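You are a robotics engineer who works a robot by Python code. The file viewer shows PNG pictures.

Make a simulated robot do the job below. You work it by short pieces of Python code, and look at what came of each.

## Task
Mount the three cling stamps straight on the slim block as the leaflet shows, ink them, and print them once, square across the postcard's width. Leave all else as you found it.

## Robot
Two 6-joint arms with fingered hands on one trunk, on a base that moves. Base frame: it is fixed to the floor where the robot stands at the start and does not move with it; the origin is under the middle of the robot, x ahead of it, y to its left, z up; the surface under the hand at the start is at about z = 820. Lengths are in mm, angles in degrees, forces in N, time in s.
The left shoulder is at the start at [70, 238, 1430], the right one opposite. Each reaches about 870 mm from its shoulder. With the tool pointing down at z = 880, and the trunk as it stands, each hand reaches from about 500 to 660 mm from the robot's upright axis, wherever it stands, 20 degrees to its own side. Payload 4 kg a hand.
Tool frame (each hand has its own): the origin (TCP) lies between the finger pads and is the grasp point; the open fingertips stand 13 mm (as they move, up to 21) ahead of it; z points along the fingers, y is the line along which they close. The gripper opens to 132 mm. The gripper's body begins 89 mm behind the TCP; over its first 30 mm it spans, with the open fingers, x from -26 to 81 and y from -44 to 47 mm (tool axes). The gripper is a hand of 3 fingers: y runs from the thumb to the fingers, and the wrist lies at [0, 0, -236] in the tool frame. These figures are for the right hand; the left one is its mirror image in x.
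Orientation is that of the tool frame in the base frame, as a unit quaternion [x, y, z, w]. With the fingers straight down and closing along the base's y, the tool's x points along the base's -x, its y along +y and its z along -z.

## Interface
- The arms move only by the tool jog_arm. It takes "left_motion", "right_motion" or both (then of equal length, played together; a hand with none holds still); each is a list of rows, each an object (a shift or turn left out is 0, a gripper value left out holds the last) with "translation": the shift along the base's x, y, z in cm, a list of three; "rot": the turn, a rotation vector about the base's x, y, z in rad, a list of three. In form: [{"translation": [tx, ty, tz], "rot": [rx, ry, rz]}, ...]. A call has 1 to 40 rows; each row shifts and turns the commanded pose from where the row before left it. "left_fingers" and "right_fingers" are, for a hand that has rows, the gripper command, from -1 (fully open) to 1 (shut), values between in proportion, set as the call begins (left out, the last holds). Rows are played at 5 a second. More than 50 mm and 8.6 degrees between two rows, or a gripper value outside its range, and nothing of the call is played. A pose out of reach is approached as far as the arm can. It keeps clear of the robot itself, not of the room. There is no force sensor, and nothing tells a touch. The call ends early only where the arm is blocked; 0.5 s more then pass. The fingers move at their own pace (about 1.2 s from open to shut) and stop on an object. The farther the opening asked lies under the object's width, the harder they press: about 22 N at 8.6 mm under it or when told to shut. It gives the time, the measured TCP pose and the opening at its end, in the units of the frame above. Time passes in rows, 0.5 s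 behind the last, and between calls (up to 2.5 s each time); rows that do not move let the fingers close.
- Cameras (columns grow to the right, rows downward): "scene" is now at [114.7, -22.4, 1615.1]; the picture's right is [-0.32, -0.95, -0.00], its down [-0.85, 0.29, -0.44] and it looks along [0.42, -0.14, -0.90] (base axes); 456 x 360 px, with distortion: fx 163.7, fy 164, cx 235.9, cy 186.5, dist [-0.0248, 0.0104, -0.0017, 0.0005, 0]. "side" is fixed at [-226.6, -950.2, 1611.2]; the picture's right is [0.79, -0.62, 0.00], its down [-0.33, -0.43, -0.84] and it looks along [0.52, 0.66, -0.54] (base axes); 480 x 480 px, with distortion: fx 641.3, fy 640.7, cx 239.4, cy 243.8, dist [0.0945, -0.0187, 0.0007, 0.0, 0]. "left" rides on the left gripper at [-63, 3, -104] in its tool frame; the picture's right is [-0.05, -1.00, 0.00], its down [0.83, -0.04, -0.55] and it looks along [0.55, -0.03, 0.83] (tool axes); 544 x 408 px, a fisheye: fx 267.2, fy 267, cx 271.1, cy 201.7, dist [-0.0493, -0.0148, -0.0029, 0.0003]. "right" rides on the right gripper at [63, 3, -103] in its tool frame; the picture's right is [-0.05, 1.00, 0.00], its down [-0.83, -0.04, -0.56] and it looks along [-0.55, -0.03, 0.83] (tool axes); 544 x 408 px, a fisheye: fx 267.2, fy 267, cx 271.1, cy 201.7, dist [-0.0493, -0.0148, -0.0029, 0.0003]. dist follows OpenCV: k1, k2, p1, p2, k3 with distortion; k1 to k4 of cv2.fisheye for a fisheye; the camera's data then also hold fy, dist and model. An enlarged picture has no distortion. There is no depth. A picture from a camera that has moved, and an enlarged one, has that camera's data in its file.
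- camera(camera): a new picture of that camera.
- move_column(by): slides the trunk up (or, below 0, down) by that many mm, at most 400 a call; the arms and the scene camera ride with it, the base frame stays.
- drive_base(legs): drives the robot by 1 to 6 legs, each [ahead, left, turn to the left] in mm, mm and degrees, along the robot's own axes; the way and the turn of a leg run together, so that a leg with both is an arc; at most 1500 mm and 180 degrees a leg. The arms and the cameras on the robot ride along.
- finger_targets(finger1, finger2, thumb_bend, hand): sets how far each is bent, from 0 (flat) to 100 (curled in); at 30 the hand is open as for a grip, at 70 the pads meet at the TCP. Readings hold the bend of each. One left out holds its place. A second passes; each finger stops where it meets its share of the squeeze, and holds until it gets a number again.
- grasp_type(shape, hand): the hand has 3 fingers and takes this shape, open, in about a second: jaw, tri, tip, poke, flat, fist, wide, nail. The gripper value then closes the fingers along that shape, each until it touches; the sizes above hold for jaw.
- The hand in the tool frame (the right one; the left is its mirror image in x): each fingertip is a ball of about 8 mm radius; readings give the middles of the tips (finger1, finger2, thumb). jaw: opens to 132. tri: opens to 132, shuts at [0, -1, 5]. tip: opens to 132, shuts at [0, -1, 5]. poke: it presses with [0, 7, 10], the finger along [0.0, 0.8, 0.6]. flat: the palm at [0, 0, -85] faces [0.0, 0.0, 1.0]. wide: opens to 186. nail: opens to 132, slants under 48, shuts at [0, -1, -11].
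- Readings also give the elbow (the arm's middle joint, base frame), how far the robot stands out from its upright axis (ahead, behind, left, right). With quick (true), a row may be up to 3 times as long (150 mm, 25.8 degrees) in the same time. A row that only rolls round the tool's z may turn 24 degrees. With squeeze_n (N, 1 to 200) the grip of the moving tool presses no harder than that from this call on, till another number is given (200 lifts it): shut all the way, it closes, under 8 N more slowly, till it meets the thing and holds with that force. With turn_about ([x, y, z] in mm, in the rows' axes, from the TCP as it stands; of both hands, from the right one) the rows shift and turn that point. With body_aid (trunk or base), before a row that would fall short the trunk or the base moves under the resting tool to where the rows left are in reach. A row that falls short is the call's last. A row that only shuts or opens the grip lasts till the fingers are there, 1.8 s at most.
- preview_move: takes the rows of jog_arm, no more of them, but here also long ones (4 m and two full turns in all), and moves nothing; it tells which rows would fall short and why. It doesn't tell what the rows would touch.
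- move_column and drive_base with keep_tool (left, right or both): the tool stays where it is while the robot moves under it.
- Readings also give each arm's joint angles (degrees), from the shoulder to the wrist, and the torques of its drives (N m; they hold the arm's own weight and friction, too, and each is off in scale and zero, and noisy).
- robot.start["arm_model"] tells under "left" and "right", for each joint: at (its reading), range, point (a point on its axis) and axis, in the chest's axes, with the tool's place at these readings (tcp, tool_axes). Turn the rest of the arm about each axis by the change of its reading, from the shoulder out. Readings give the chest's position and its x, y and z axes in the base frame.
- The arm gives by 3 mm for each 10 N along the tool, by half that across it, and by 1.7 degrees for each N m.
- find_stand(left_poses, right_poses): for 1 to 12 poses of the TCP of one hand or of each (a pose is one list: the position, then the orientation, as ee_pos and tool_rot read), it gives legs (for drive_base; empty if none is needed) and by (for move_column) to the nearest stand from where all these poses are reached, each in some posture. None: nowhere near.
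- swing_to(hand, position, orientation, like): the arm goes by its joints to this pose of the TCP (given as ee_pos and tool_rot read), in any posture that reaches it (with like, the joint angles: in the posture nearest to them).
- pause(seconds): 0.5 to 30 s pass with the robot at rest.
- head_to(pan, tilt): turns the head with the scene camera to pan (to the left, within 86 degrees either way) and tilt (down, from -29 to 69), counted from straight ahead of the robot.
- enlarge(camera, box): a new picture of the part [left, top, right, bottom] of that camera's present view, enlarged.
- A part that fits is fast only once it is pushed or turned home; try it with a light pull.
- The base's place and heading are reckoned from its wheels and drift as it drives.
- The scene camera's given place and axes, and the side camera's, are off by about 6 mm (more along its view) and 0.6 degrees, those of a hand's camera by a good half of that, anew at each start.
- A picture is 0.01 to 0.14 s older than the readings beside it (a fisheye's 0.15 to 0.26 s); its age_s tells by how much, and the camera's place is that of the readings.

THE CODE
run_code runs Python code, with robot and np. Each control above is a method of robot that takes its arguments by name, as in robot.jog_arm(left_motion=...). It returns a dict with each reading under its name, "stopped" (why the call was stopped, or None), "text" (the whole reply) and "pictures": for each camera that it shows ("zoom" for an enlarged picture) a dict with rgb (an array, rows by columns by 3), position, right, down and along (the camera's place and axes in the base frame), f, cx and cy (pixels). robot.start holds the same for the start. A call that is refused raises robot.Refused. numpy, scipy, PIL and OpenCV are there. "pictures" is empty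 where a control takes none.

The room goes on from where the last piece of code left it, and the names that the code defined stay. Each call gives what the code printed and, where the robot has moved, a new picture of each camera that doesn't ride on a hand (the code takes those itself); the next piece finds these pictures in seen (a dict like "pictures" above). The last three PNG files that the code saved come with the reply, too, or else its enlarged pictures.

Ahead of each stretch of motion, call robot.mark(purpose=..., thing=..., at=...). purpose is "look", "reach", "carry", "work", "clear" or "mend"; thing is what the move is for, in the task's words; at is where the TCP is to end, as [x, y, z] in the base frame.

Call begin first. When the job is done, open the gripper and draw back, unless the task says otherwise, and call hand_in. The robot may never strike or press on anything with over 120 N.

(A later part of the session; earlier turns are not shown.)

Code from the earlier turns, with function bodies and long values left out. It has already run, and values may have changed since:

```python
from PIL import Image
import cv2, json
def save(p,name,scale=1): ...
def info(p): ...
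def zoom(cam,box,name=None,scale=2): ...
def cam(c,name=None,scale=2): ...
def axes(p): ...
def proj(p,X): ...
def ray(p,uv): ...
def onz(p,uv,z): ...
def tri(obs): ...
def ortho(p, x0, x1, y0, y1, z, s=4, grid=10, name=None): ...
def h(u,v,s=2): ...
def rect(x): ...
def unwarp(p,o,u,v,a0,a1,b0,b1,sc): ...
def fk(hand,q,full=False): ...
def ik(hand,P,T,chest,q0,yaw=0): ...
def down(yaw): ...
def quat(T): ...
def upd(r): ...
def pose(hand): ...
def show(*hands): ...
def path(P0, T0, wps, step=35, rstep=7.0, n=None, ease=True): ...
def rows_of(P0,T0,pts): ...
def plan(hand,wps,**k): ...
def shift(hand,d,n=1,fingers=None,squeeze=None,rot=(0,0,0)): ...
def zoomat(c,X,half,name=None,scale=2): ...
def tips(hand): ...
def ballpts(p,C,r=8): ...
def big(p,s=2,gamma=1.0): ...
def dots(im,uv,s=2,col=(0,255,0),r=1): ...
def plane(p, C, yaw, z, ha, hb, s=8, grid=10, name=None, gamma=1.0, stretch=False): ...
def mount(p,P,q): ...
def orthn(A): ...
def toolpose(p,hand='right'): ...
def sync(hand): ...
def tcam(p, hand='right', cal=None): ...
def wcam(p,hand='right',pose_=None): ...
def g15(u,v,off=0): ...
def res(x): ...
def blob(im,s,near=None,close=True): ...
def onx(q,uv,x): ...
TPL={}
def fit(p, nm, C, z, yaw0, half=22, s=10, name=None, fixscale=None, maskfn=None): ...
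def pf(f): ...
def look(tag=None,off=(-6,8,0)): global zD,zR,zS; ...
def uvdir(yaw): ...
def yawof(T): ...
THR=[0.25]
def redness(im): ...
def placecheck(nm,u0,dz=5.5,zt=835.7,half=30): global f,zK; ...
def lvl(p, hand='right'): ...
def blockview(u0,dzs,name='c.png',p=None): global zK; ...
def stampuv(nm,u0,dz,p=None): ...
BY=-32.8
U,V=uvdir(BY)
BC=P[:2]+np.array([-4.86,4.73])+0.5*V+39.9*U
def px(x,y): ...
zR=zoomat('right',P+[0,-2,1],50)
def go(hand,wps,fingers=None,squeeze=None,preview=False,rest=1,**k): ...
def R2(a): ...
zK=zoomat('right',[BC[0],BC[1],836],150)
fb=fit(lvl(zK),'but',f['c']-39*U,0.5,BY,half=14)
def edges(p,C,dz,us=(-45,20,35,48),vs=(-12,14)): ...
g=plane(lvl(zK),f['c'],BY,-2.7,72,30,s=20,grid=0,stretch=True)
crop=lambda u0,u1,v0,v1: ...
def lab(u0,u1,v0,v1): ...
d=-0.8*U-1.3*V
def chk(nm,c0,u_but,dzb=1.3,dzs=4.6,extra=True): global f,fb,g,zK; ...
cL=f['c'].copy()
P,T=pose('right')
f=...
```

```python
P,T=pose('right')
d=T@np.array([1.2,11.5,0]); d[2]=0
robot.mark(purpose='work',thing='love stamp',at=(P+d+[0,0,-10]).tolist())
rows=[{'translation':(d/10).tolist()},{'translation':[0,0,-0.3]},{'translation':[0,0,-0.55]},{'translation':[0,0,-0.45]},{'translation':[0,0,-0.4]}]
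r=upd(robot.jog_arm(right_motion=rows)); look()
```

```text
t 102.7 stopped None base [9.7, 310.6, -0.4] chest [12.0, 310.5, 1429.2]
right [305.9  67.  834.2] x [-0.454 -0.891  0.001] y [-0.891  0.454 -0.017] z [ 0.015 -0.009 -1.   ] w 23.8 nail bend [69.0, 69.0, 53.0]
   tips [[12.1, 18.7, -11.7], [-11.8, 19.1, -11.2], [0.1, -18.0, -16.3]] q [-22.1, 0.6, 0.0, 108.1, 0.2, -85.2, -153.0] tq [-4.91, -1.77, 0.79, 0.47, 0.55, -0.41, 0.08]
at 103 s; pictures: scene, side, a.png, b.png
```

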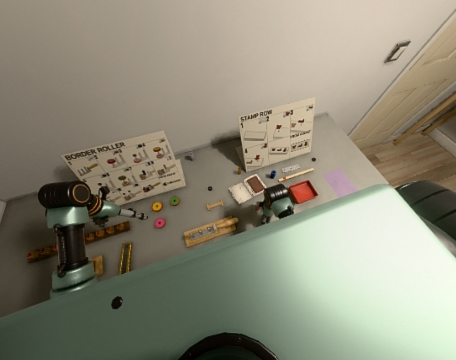

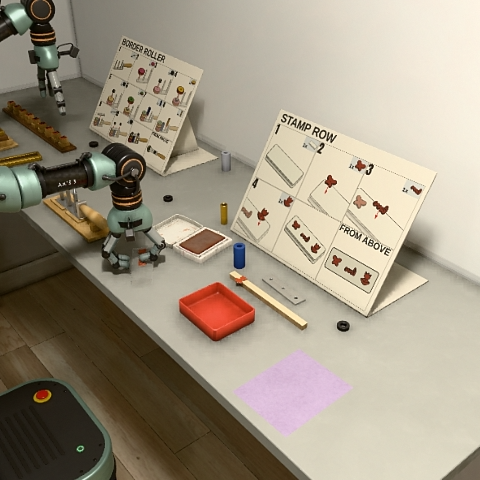

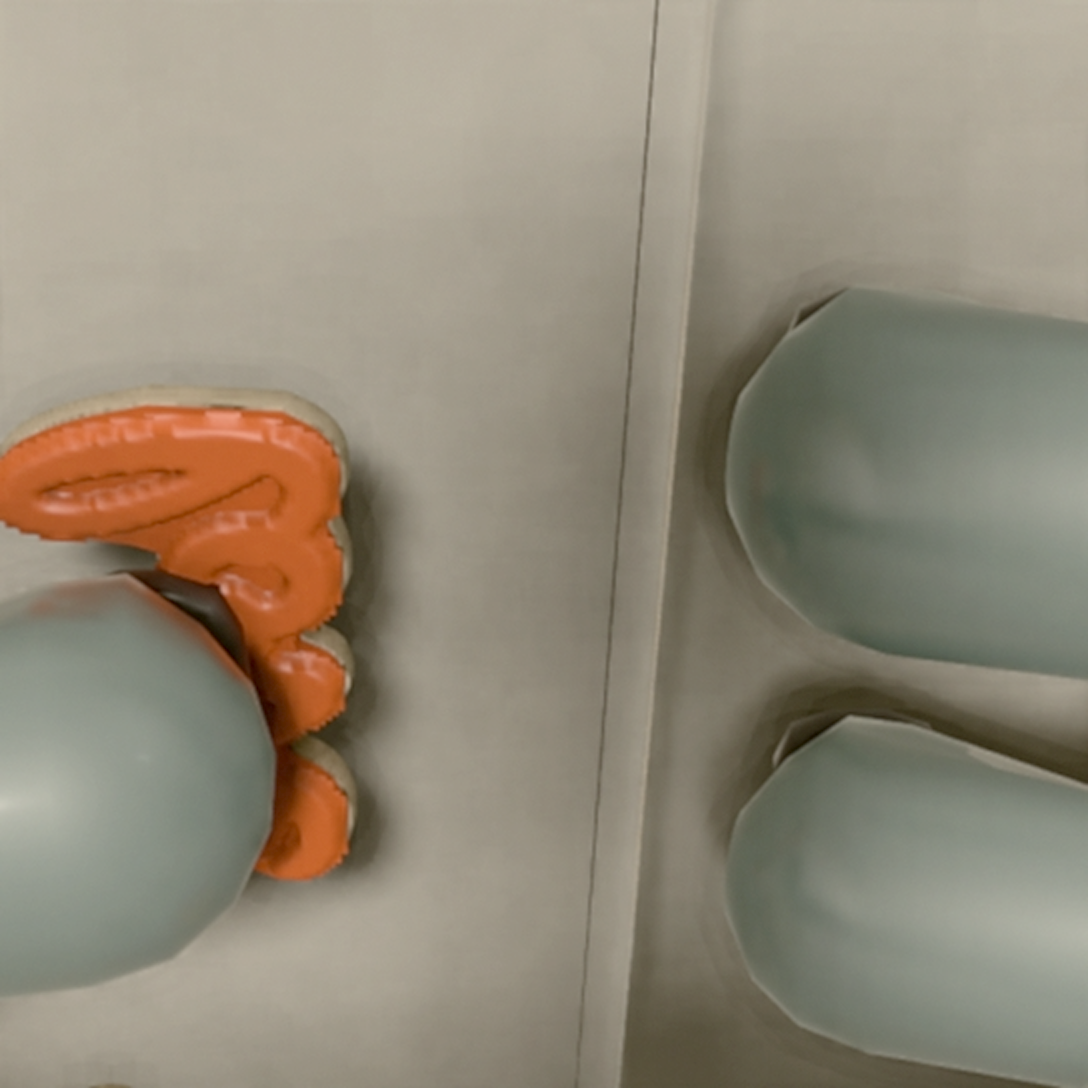

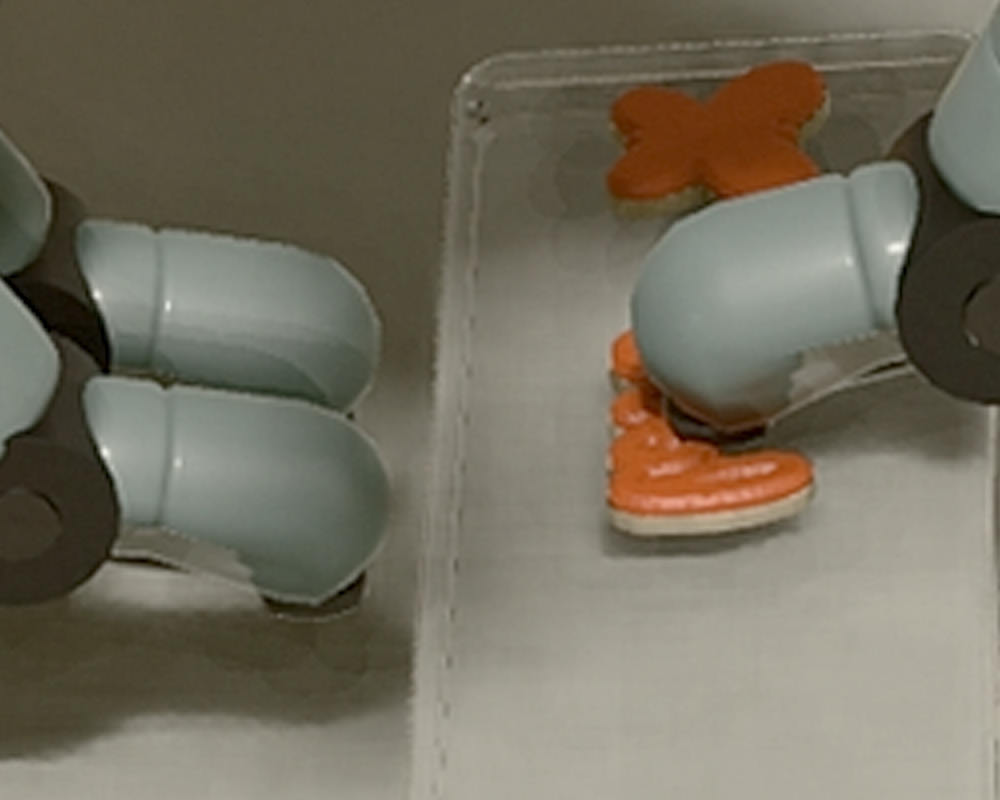

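```python
P,T=pose('right')
robot.mark(purpose='clear',thing='love stamp',at=(P+[0,0,26]).tolist())
rows=[{'translation':[0,0,0]},{'translation':[0,0,0.6]},{'translation':[0,0,0.9]},{'translation':[0,0,1.0]},{'translation':[0,0,0.8]},{'translation':[0,0,0]}]
r=upd(robot.jog_arm(right_motion=rows)); p=sync('right'); show('right'); P,T=pose('right')
zK=zoomat('right',[BC[0],BC[1],836],130)
plane(wcam(zK),BC,BY,836,72,30,s=10,grid=5,stretch=True,name='c.png')
for nm,u in (('but',-39),('lov',0)):
    try:
        f=fit(wcam(zK),nm,BC+u*U,839.3,BY,half=17); print(nm,pf(f),'u',(f['c']-BC)@U,'v',(f['c']-BC)@V)
    except Exception as e: print(nm,e)
t=TPL['tul']; s=20; im=np.full((800,800,3),255,np.uint8)
for a,b in t: cv2.circle(im,(int(400+a*s),int(400-b*s)),1,(200,0,0),-1)
hull=cv2.convexHull(t.astype(np.float32))[:,0]
cv2.polylines(im,[np.array([[400+a*s,400-b*s] for a,b in hull],np.int32)],True,(0,160,0),1)
for k in range(-18,19,3):
    cv2.putText(im,str(k),(400+k*s-8,15),0,.4,(0,0,0)); cv2.putText(im,str(k),(2,400-k*s+4),0,.4,(0,0,0))
Image.fromarray(im).save('d.png')
```

```text
t 104.4 stopped None base [9.6, 310.6, -0.4] chest [13.2, 310.9, 1429.6]
right [304.   66.7 858.4] x [-0.453 -0.892  0.002] y [-0.892  0.453  0.001] z [-0.001 -0.001 -1.   ] w 22.4 nail bend [69.0, 69.0, 52.0]
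   tips [[12.1, 18.7, -11.7], [-11.8, 19.1, -11.2], [0.1, -20.7, -11.9]] q [-22.4, 0.8, 0.0, 113.1, 0.7, -90.7, -152.9] tq [1.75, -0.23, 0.77, 7.74, -0.04, -0.06, 0.02]
but ([345.71, 91.79], np.float64(-32.7), np.float64(0.999), 0.15) u -40.2212360951337 v 6.160787790391543
lov ([324.1, 56.77], np.float64(-31.8), np.float64(0.984), 0.18) u 0.9229924457322575 v 6.960549446512565
at 104 s; pictures: scene, side, c.png, d.png
```

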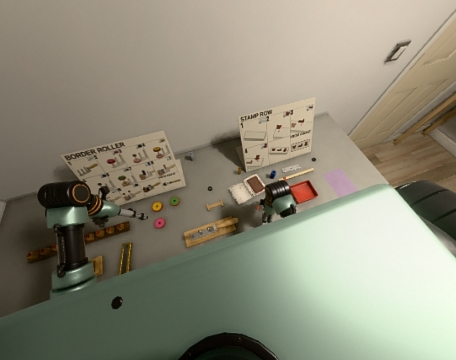

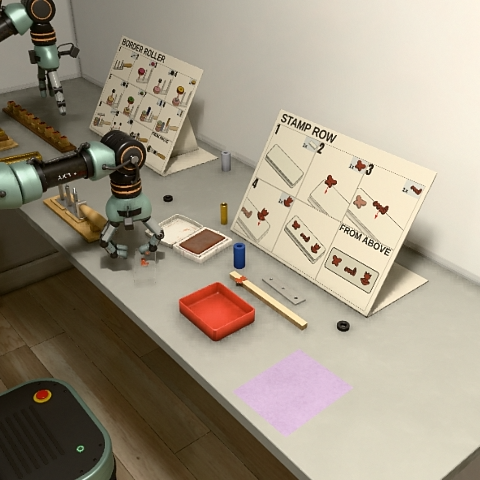

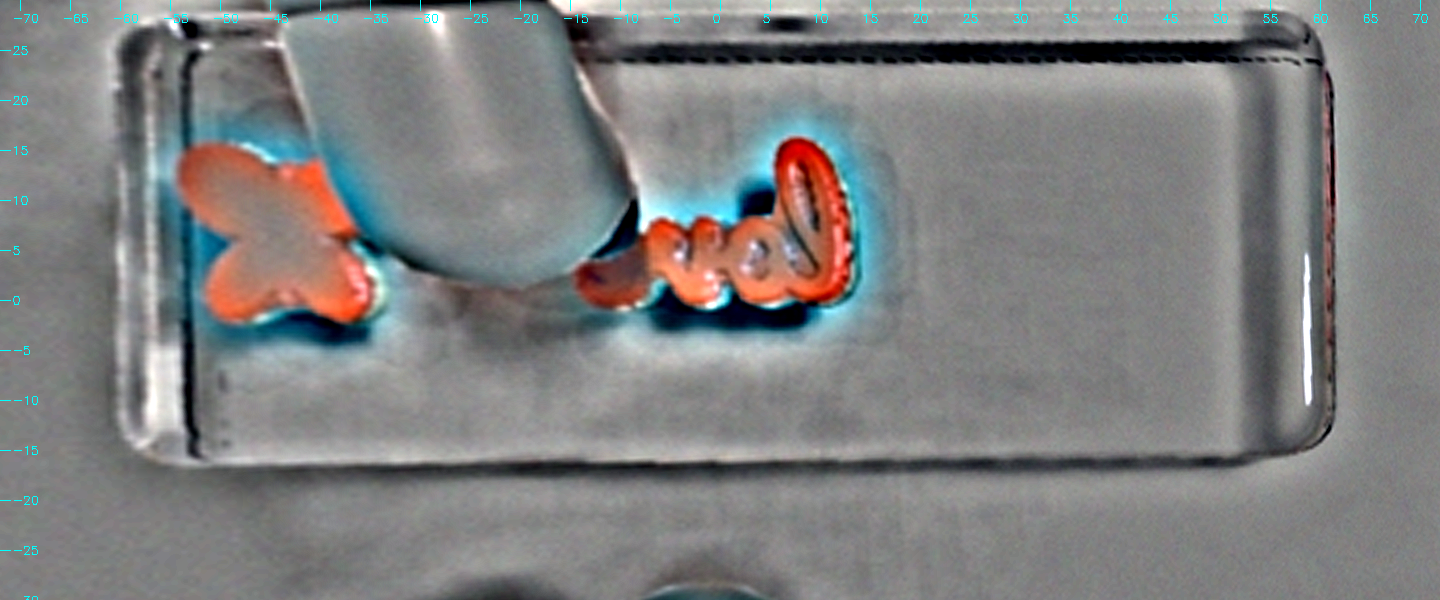

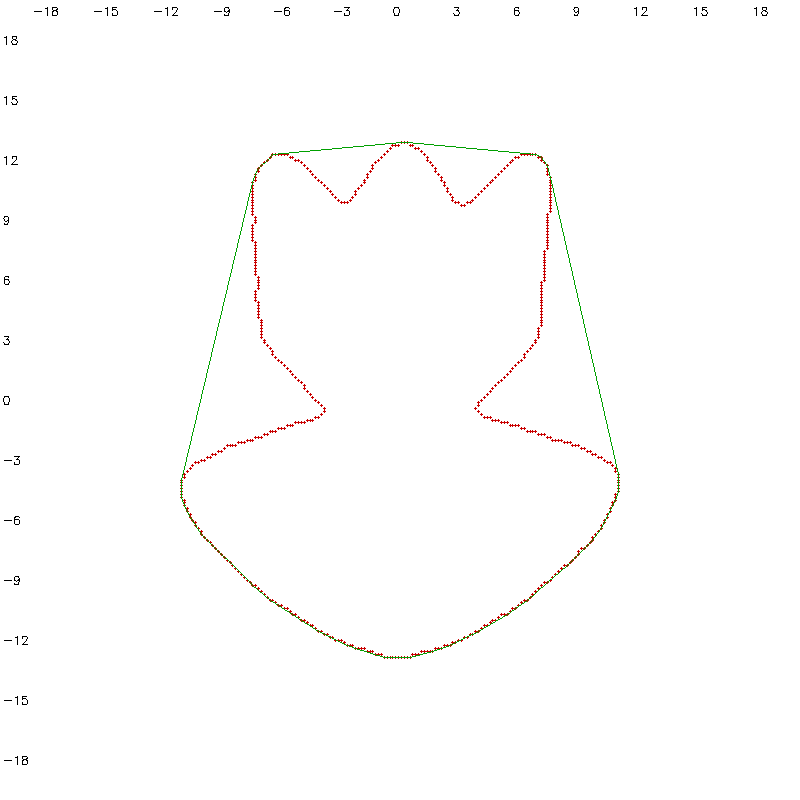

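```python
BC=BC+0.4*U+6.2*V; BY=-32.4; U,V=uvdir(BY); print(BC,U,V)
from scipy.optimize import linprog
from scipy.spatial import ConvexHull
t=TPL['tul']; hl=t[ConvexHull(t).vertices]
hl=cv2.approxPolyDP(hl.astype(np.float32),0.08,True)[:,0].astype(float)
def dense(h):
    out=[];nn=[]
    A=0.5*np.sum(h[:,0]*np.roll(h[:,1],-1)-np.roll(h[:,0],-1)*h[:,1])
    for p,q in zip(h,np.roll(h,-1,0)):
        L=np.linalg.norm(q-p); n=np.array([q[1]-p[1],p[0]-q[0]])/L*np.sign(A)
        for s_ in np.arange(0,L,0.05): out.append(p+(q-p)*s_/L); nn.append(n)
    return np.array(out),np.array(nn)
hp,hn=dense(hl)
def grasp(yaw,o):
    # stamp frame (a=right=-y, b=up=+x); pinch dir e (toward fingers), lateral l
    y=np.radians(yaw); e=np.array([-np.cos(y),-np.sin(y)]); l=np.array([-np.sin(y),np.cos(y)])
    X=hp@l-o; Y=hp@e; C=[]
    for lo,hi,sg in ((9,15,1),(-15,-9,1),(-3.5,3.5,-1)):
        m=np.where((X>=lo)&(X<=hi))[0]
        if not len(m): return None
        i=m[np.argmax(sg*Y[m])]
        n=np.array([hn[i]@l,hn[i]@e]) if min(X[i]-lo,hi-X[i])<0.1 else np.array([0,sg])
        C.append((np.array([X[i],Y[i]]),n))
    def feas(mu):
        W=[]
        for p,n in C:
            tt=np.array([-n[1],n[0]])
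            for s_ in(1,-1):
                F=-(n+s_*mu*tt); W.append([F[0],F[1],p[0]*F[1]-p[1]*F[0]])
        A=np.array(W).T; A=np.vstack([A,[0,0,0,0,1,1]])
        return linprog(np.zeros(6),A_eq=A,b_eq=[0,0,0,1],bounds=(0,None)).status==0
    lo,hi=0,2
    for _ in range(8):
        m=(lo+hi)/2
        if feas(m): hi=m
        else: lo=m
    ang=[np.degrees(np.arctan2(n[0],abs(n[1]))) for p,n in C]
    return hi,C,ang
for yaw in (0,10,15,20,25,30,40,60,90,-20,-40):
    for o in (-2,-1,0,1,2,3):
        g_=grasp(yaw,o)
        if g_: print(yaw,o,'mu',round(g_[0],2),'ang',np.round(g_[2]),'Y',np.round([c[0][1] for c in g_[1]],1),'Xth',round(g_[1][2][0][0],1))
```

```text
[323.74095537  57.62572087] [-0.53582679 -0.84432793] [ 0.84432793 -0.53582679]
0 -2 mu 0.38 ang [ 14. -57.   0.] Y [  8.3   4.9 -10.9] Xth -2.6
0 -1 mu 0.44 ang [ 14. -57.   0.] Y [  8.    6.5 -10.9] Xth -3.5
0 0 mu 0.45 ang [ 14. -45.  13.] Y [  7.8   7.6 -10.9] Xth -3.5
0 1 mu 0.46 ang [ 14. -45.  13.] Y [  7.6   8.6 -10.6] Xth -3.5
0 2 mu 0.4 ang [ 22. -45.  13.] Y [  7.3   9.6 -10.4] Xth -3.5
0 3 mu 0.17 ang [ 45. -31.  13.] Y [  6.6  10.3 -10.2] Xth -3.5
10 -2 mu 0.34 ang [ 24. -53.   3.] Y [  7.5   5.6 -10.1] Xth -3.5
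10 -1 mu 0.34 ang [ 24. -47.   3.] Y [  7.1   6.7 -10.1] Xth -3.5
10 0 mu 0.35 ang [ 24. -47.   3.] Y [  6.6   7.8 -10. ] Xth -3.5
10 1 mu 0.33 ang [ 24. -40.   3.] Y [  6.2   8.7 -10. ] Xth -3.5
10 2 mu 0.3 ang [ 24. -35.   3.] Y [ 5.8  9.5 -9.9] Xth -3.5
10 3 mu 0.25 ang [ 32. -35.   3.] Y [ 5.3 10.1 -9.8] Xth -3.5
15 -2 mu 0.05 ang [ 29. -48.  -2.] Y [ 7.2  5.9 -9.9] Xth 3.5
15 -1 mu 0.06 ang [ 29. -42.  -2.] Y [ 6.7  7.  -9.9] Xth 3.5
15 0 mu 0.04 ang [ 29. -42.  -2.] Y [ 6.1  7.9 -9.9] Xth 3.5
15 1 mu 0.02 ang [ 29. -42.  -2.] Y [  5.6   8.8 -10. ] Xth 3.5
15 2 mu 0.09 ang [ 29. -30.  -2.] Y [  5.    9.5 -10. ] Xth 3.5
15 3 mu 0.08 ang [ 29. -30.  -2.] Y [  4.5  10.1 -10. ] Xth 3.5
20 -2 mu 0.08 ang [ 34. -53.  -7.] Y [  7.    6.2 -10.1] Xth 3.5
20 -1 mu 0.1 ang [ 34. -43.  -7.] Y [  6.3   7.3 -10.2] Xth 3.5
20 0 mu 0.12 ang [ 34. -37.  -7.] Y [  5.7   8.1 -10.3] Xth 3.5
20 1 mu 0.09 ang [ 34. -37.  -7.] Y [  5.    8.9 -10.4] Xth 3.5
20 2 mu 0.12 ang [ 34. -30.  -7.] Y [  4.3   9.6 -10.6] Xth 3.5
20 3 mu 0.16 ang [ 34. -25.  -7.] Y [  3.7  10.2 -10.7] Xth 3.5
25 -2 mu 0.16 ang [ 39. -48. -12.] Y [  6.8   6.5 -10.3] Xth 3.5
25 -1 mu 0.12 ang [ 39. -48. -12.] Y [  6.    7.6 -10.6] Xth 3.5
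25 0 mu 0.16 ang [ 39. -38. -12.] Y [  5.2   8.4 -10.8] Xth 3.5
25 1 mu 0.17 ang [ 39. -32. -12.] Y [  4.4   9.1 -11. ] Xth 3.5
25 2 mu 0.15 ang [ 39. -32. -12.] Y [  3.6   9.7 -11.2] Xth 3.5
25 3 mu 0.19 ang [ 39. -25. -12.] Y [  2.8  10.3 -11.4] Xth 3.5
30 -2 mu 0.16 ang [ 44. -60. -17.] Y [  6.7   6.6 -10.7] Xth 3.5
30 -1 mu 0.21 ang [ 44. -43. -17.] Y [  5.8   7.8 -11. ] Xth 3.5
30 0 mu 0.23 ang [ 44. -33. -17.] Y [  4.8   8.6 -11.3] Xth 3.5
30 1 mu 0.21 ang [ 44. -33. -17.] Y [  3.8   9.3 -11.6] Xth 3.5
30 2 mu 0.23 ang [ 44. -27. -17.] Y [  2.9   9.8 -11.9] Xth 3.5
30 3 mu 0.12 ang [ 44. -27.   4.] Y [  1.9  10.3 -12.2] Xth 3.5
40 -2 mu 0.28 ang [ 54. -66. -27.] Y [  6.8   6.  -11.8] Xth 3.5
40 -1 mu 0.3 ang [ 54. -50. -27.] Y [  5.5   8.1 -12.3] Xth 3.5
40 0 mu 0.35 ang [ 54. -33. -27.] Y [  4.1   9.1 -12.8] Xth 3.5
40 1 mu 0.17 ang [ 54. -33.  -6.] Y [  2.8   9.7 -13.2] Xth 3.5
40 2 mu 0.17 ang [ 54. -23.   0.] Y [  1.4  10.2 -13.2] Xth 2.8
40 3 mu 0.19 ang [ 54. -17.   0.] Y [  0.1  10.6 -13.2] Xth 1.8
60 -2 mu 0.04 ang [ 42. -70.   0.] Y [  9.7   4.  -14.1] Xth 1.9
60 -1 mu 0.1 ang [ 74. -62.   0.] Y [  7.1   6.5 -14.1] Xth 0.9
60 0 mu 0.04 ang [ 74. -57.   0.] Y [  3.7   8.3 -14.1] Xth -0.1
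60 1 mu 0.11 ang [ 74. -46.   0.] Y [  0.3   9.7 -14.1] Xth -1.1
60 2 mu 0.23 ang [ 74. -46.   0.] Y [ -3.   10.7 -14.1] Xth -2.1
90 -1 mu 0.05 ang [ 45. -47.   0.] Y [  8.6   6.5 -12.9] Xth 0.6
90 0 mu 0.02 ang [ 45. -47.   0.] Y [  7.6   7.6 -12.9] Xth -0.4
90 1 mu 0.02 ang [ 59. -40.   0.] Y [  6.6   8.6 -12.9] Xth -1.4
-20 -2 mu 0.37 ang [  0. -65.   0.] Y [ 10.6   4.2 -11.8] Xth 1.4
-20 -1 mu 0.36 ang [  2. -65.   0.] Y [ 10.6   6.4 -11.8] Xth 0.4
-20 0 mu 0.14 ang [ 25. -51.   0.] Y [ 10.3   7.9 -11.8] Xth -0.6
-20 1 mu 0.19 ang [ 65. -20.   0.] Y [  8.8   8.7 -11.8] Xth -1.6
-20 2 mu 0.24 ang [65. -6.  0.] Y [  6.6   9.  -11.8] Xth -2.6
-20 3 mu 0.15 ang [65. -6. 20.] Y [  4.5   9.1 -11.8] Xth -3.5
-40 -2 mu 0.13 ang [ 45. -71.  -3.] Y [ 11.1   4.8 -11.8] Xth 3.5
-40 -1 mu 0.28 ang [ 45. -26.   0.] Y [ 10.    5.8 -11.8] Xth 2.5
-40 0 mu 0.23 ang [ 45. -26.   0.] Y [  9.1   6.3 -11.8] Xth 1.5
-40 1 mu 0.16 ang [ 45. -26.   0.] Y [  8.1   6.8 -11.8] Xth 0.5
-40 2 mu 0.15 ang [ 55. -26.   0.] Y [  6.6   7.3 -11.8] Xth -0.5
-40 3 mu 0.08 ang [ 55. -26.   0.] Y [  5.2   7.8 -11.8] Xth -1.5
at 104 s; pictures: none, as the robot has not moved
```

```python
wps=[((375,-15,888),down(42)),((440,-108,868),down(19)),((447.3,-115.4,843),down(17))]
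r=go('right',wps,preview=True)
if 'every row is in reach' in r['text']:
    robot.mark(purpose='reach',thing='tulip stamp',at=[447.3,-115.4,829])
    go('right',wps)
    look(); P,T=pose('right'); THR[0]=0.25
    for dz in (-7,-9,-11):
        f=fit(lvl(zR),'tul',[0,0],dz,1); print(dz,pf(f))
    Image.fromarray(cv2.resize(f['im'],None,fx=2,fy=2)).save('c.png')
```

```text
10 rows: every row is in reach
right fingertips at the last pose, as now bent (base frame): [[429.0, -99.0, 856.0], [451.0, -92.0, 856.0], [452.0, -134.0, 857.0]]
t 106.7 stopped None base [9.6, 310.6, -0.4] chest [14.2, 308.9, 1429.7]
right [ 444.1 -114.1  843.9] x [-0.954 -0.298 -0.   ] y [-0.298  0.954  0.   ] z [ 0.  0. -1.] w 22.4 nail bend [69.0, 69.0, 52.0]
   tips [[12.1, 18.7, -11.7], [-11.8, 19.1, -11.2], [0.1, -20.7, -11.9]] q [5.1, 26.0, 0.0, 76.9, 26.0, -83.2, -113.3] tq [9.47, 6.59, 0.48, 7.38, 0.02, 0.06, 0.02]
t 106.7 stopped None base [9.6, 310.6, -0.4] chest [14.2, 308.9, 1429.7]
right [ 445.3 -113.9  844.4] x [-0.954 -0.298 -0.002] y [-0.298  0.954 -0.   ] z [ 0.002  0.    -1.   ] w 22.4 nail bend [69.0, 69.0, 52.0]
   tips [[12.1, 18.7, -11.7], [-11.8, 19.1, -11.2], [0.1, -20.7, -11.9]] q [5.1, 26.0, 0.0, 76.9, 26.0, -83.2, -113.3] tq [9.47, 6.59, 0.48, 7.38, 0.02, 0.06, 0.02]
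-7 ([-0.36, -1.98], np.float64(1.5), np.float64(0.964), 0.16)
-9 ([0.82, -1.75], np.float64(1.4), np.float64(0.982), 0.16)
-11 ([1.96, -1.51], np.float64(1.4), np.float64(0.999), 0.17)
at 107 s; pictures: scene, side, a.png, b.png, c.png
```

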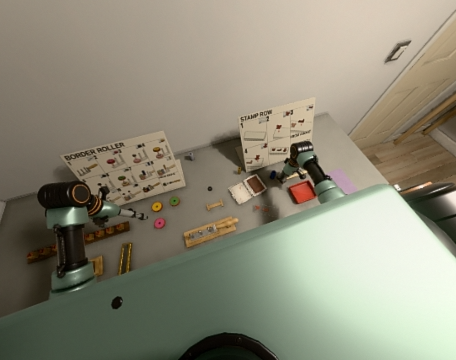

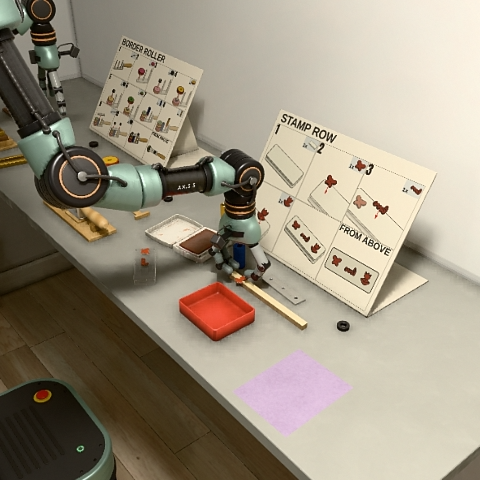

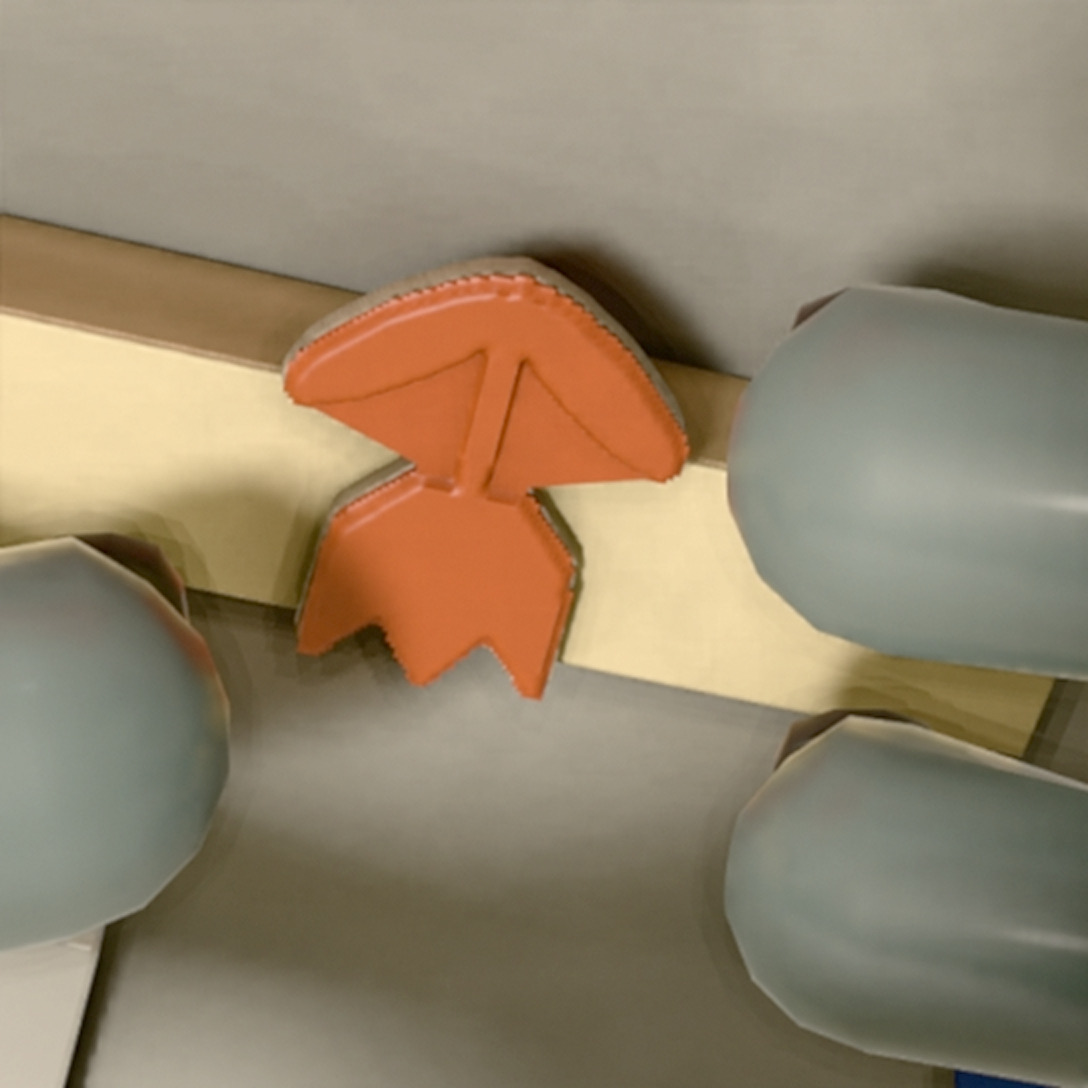

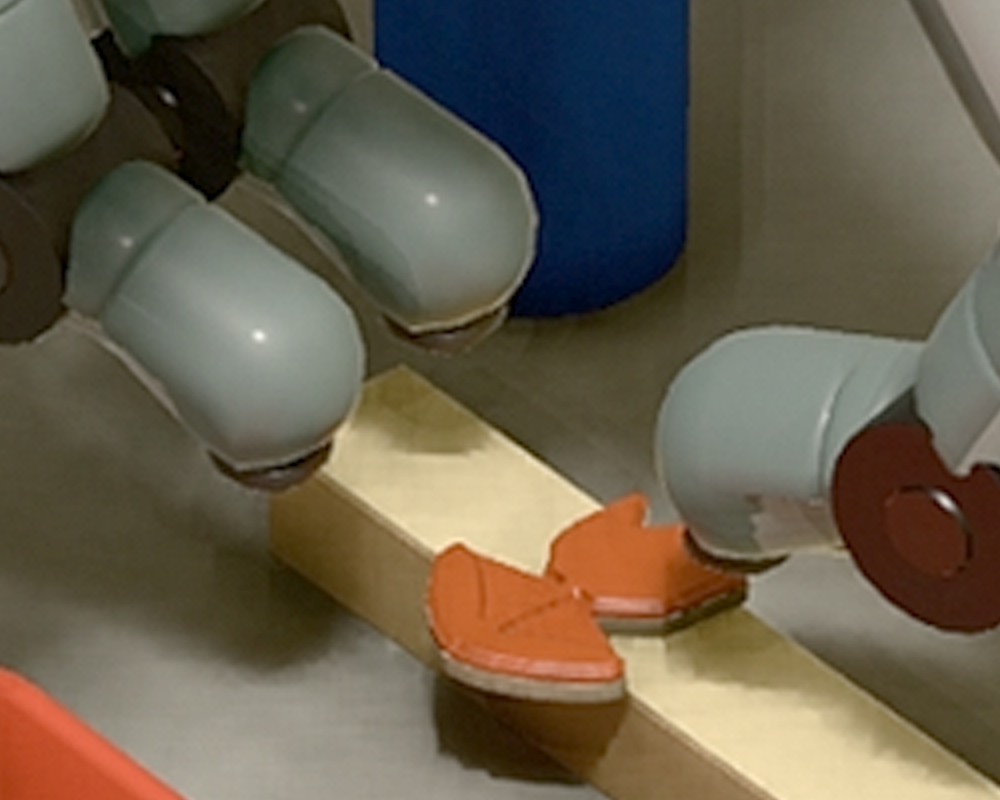

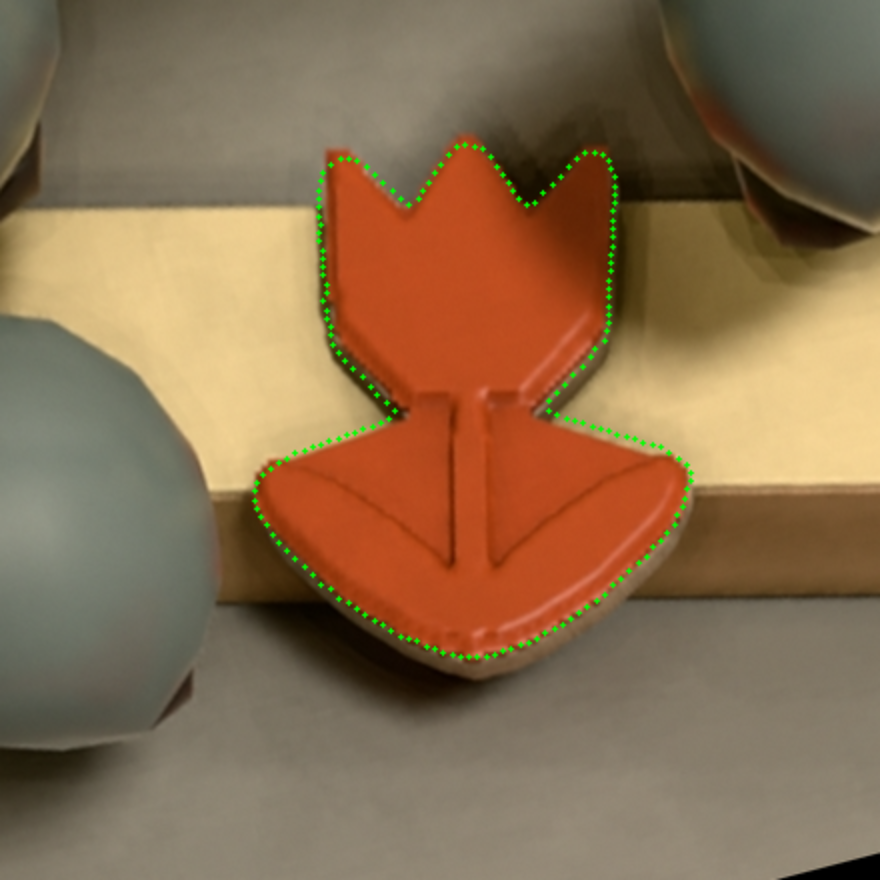

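```python
rows=[{'translation':[0.05,-0.11,-0.6]},{'translation':[0,0,-0.5]},{'translation':[0,0,0]}]
r=upd(robot.jog_arm(right_motion=rows)); look(); P,T=pose('right')
for dz in (1,2,3,4.6):
    f=fit(lvl(zR),'tul',[0,0],dz,1); print(dz,pf(f),'tool',T[:2,:2].T@f['c'])
def nailview(nm,f,dz,op,name='c.png'):
    P,T=pose('right'); hy=yawof(T)
    im=plane(lvl(zR),[0,0],hy,dz,22,22,s=22,grid=2,gamma=.7)
    g2=(op+6.5)/2
    for (x0,x1,y) in ((9,15,g2-.8),(-15,-9,g2-.8),(-3.5,3.5,-g2-.8)): cv2.line(im,px(x0,y),px(x1,y),(0,0,255),2)
    Image.fromarray(im).save(name)
s=22
nailview('tul',f,2.5,22.4)
```

```text
t 108.1 stopped None base [9.6, 310.6, -0.4] chest [14.5, 309.0, 1429.7]
right [ 446.4 -114.1  835.6] x [-0.954 -0.299 -0.002] y [-0.299  0.954 -0.001] z [ 0.002 -0.001 -1.   ] w 22.4 nail bend [69.0, 69.0, 52.0]
   tips [[12.1, 18.7, -11.7], [-11.8, 19.1, -11.2], [0.1, -20.7, -11.9]] q [5.8, 25.2, 0.0, 74.4, 25.2, -81.5, -114.2] tq [9.7, 5.65, 0.83, 6.83, -0.06, -0.1, 0.12]
1 ([1.08, 0.41], np.float64(1.1), np.float64(0.983), 0.17) tool [-1.15702398  0.06429586]
2 ([0.45, 0.26], np.float64(1.3), np.float64(0.975), 0.16) tool [-0.50944893  0.1074605 ]
3 ([-0.2, 0.14], np.float64(1.0), np.float64(0.965), 0.17) tool [0.14814247 0.19692188]
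4.6 ([-1.2, -0.11], np.float64(1.2), np.float64(0.951), 0.16) tool [1.1747156  0.25652481]
at 108 s; pictures: scene, side, a.png, b.png, c.png
```

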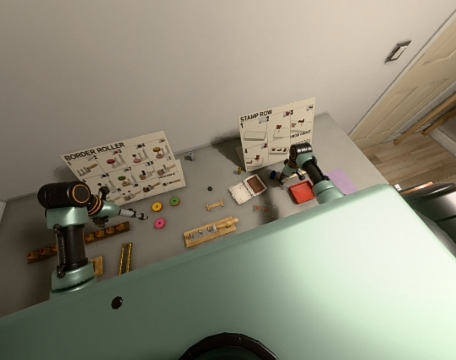

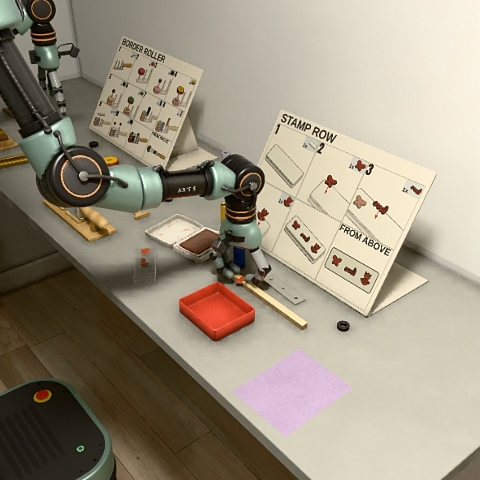

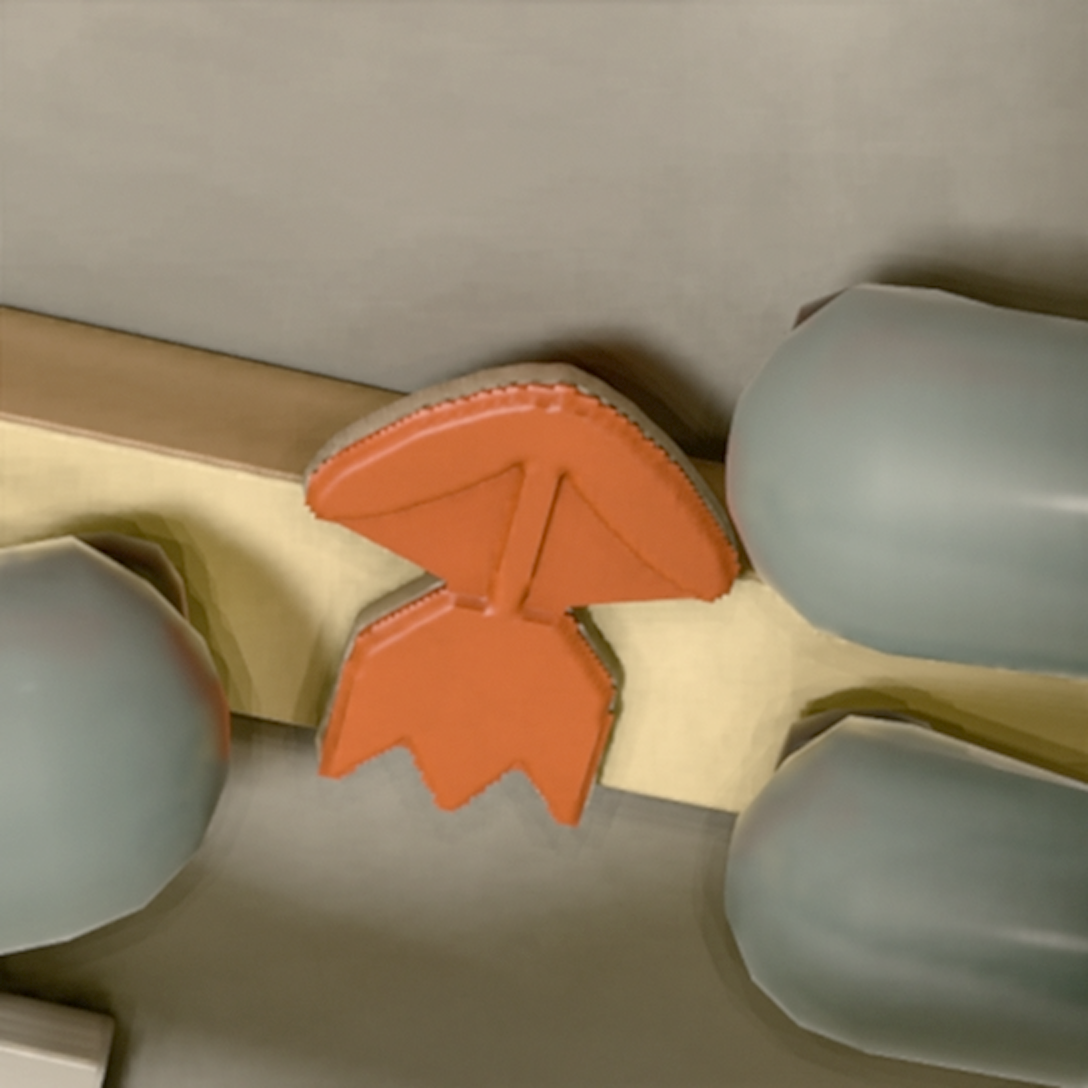

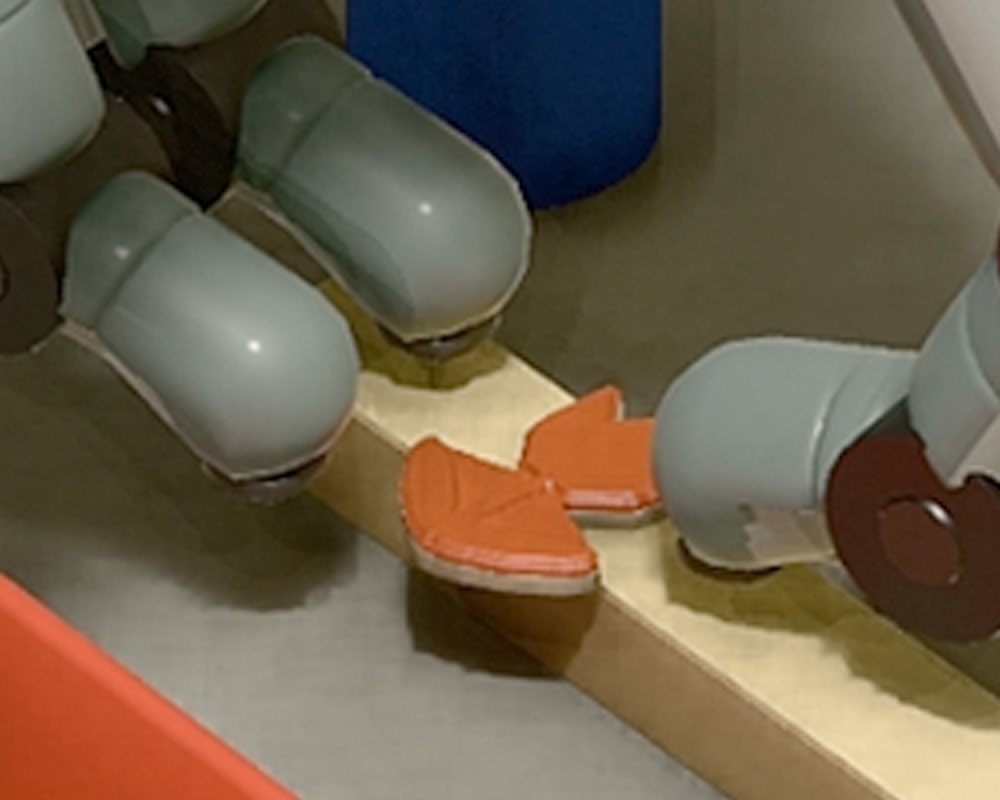

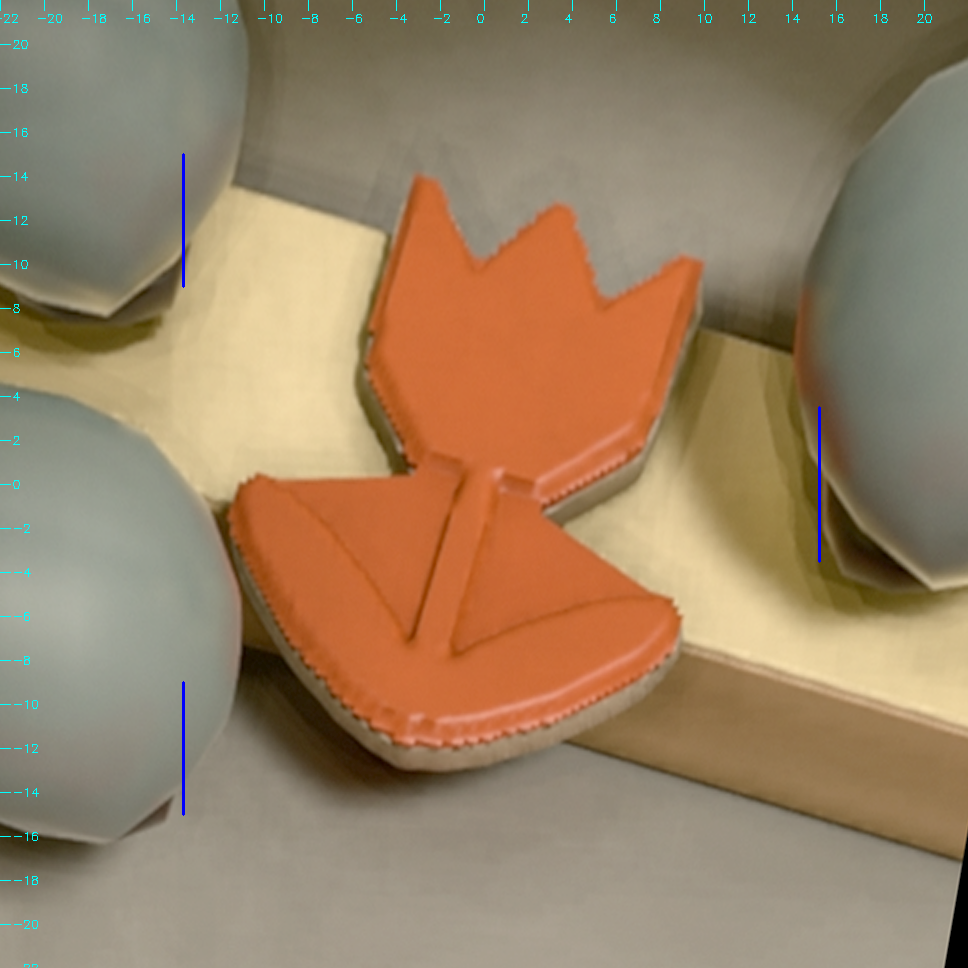

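```python
rows=[{'translation':[0.21,0.0,-0.2]},{'translation':[0,0,-0.28]},{'translation':[0,0,0]}]
r=upd(robot.jog_arm(right_motion=rows)); look(); P,T=pose('right')
for dz in (3,4.6):
    f=fit(lvl(zR),'tul',[0,0],dz,1); print(dz,pf(f),'tool',T[:2,:2].T@f['c'])
nailview('tul',f,3,22.4)
```

```text
t 108.9 stopped None base [9.6, 310.6, -0.4] chest [14.6, 309.1, 1429.7]
right [ 448.  -114.5  829.3] x [-0.955 -0.298 -0.002] y [-0.298  0.955 -0.002] z [ 0.003 -0.002 -1.   ] w 22.4 nail bend [69.0, 69.0, 52.0]
   tips [[12.1, 18.7, -11.7], [-11.8, 19.1, -11.2], [0.1, -20.7, -11.9]] q [6.3, 24.7, 0.0, 73.0, 24.9, -80.7, -114.7] tq [9.27, 5.45, 0.52, 6.35, -0.02, 0.01, 0.06]
3 ([0.59, -0.61], np.float64(1.2), np.float64(0.992), 0.16) tool [-0.38570879 -0.75911098]
4.6 ([-0.43, -0.82], np.float64(1.2), np.float64(0.977), 0.17) tool [ 0.65130912 -0.65418433]
at 109 s; pictures: scene, side, a.png, b.png, c.png
```

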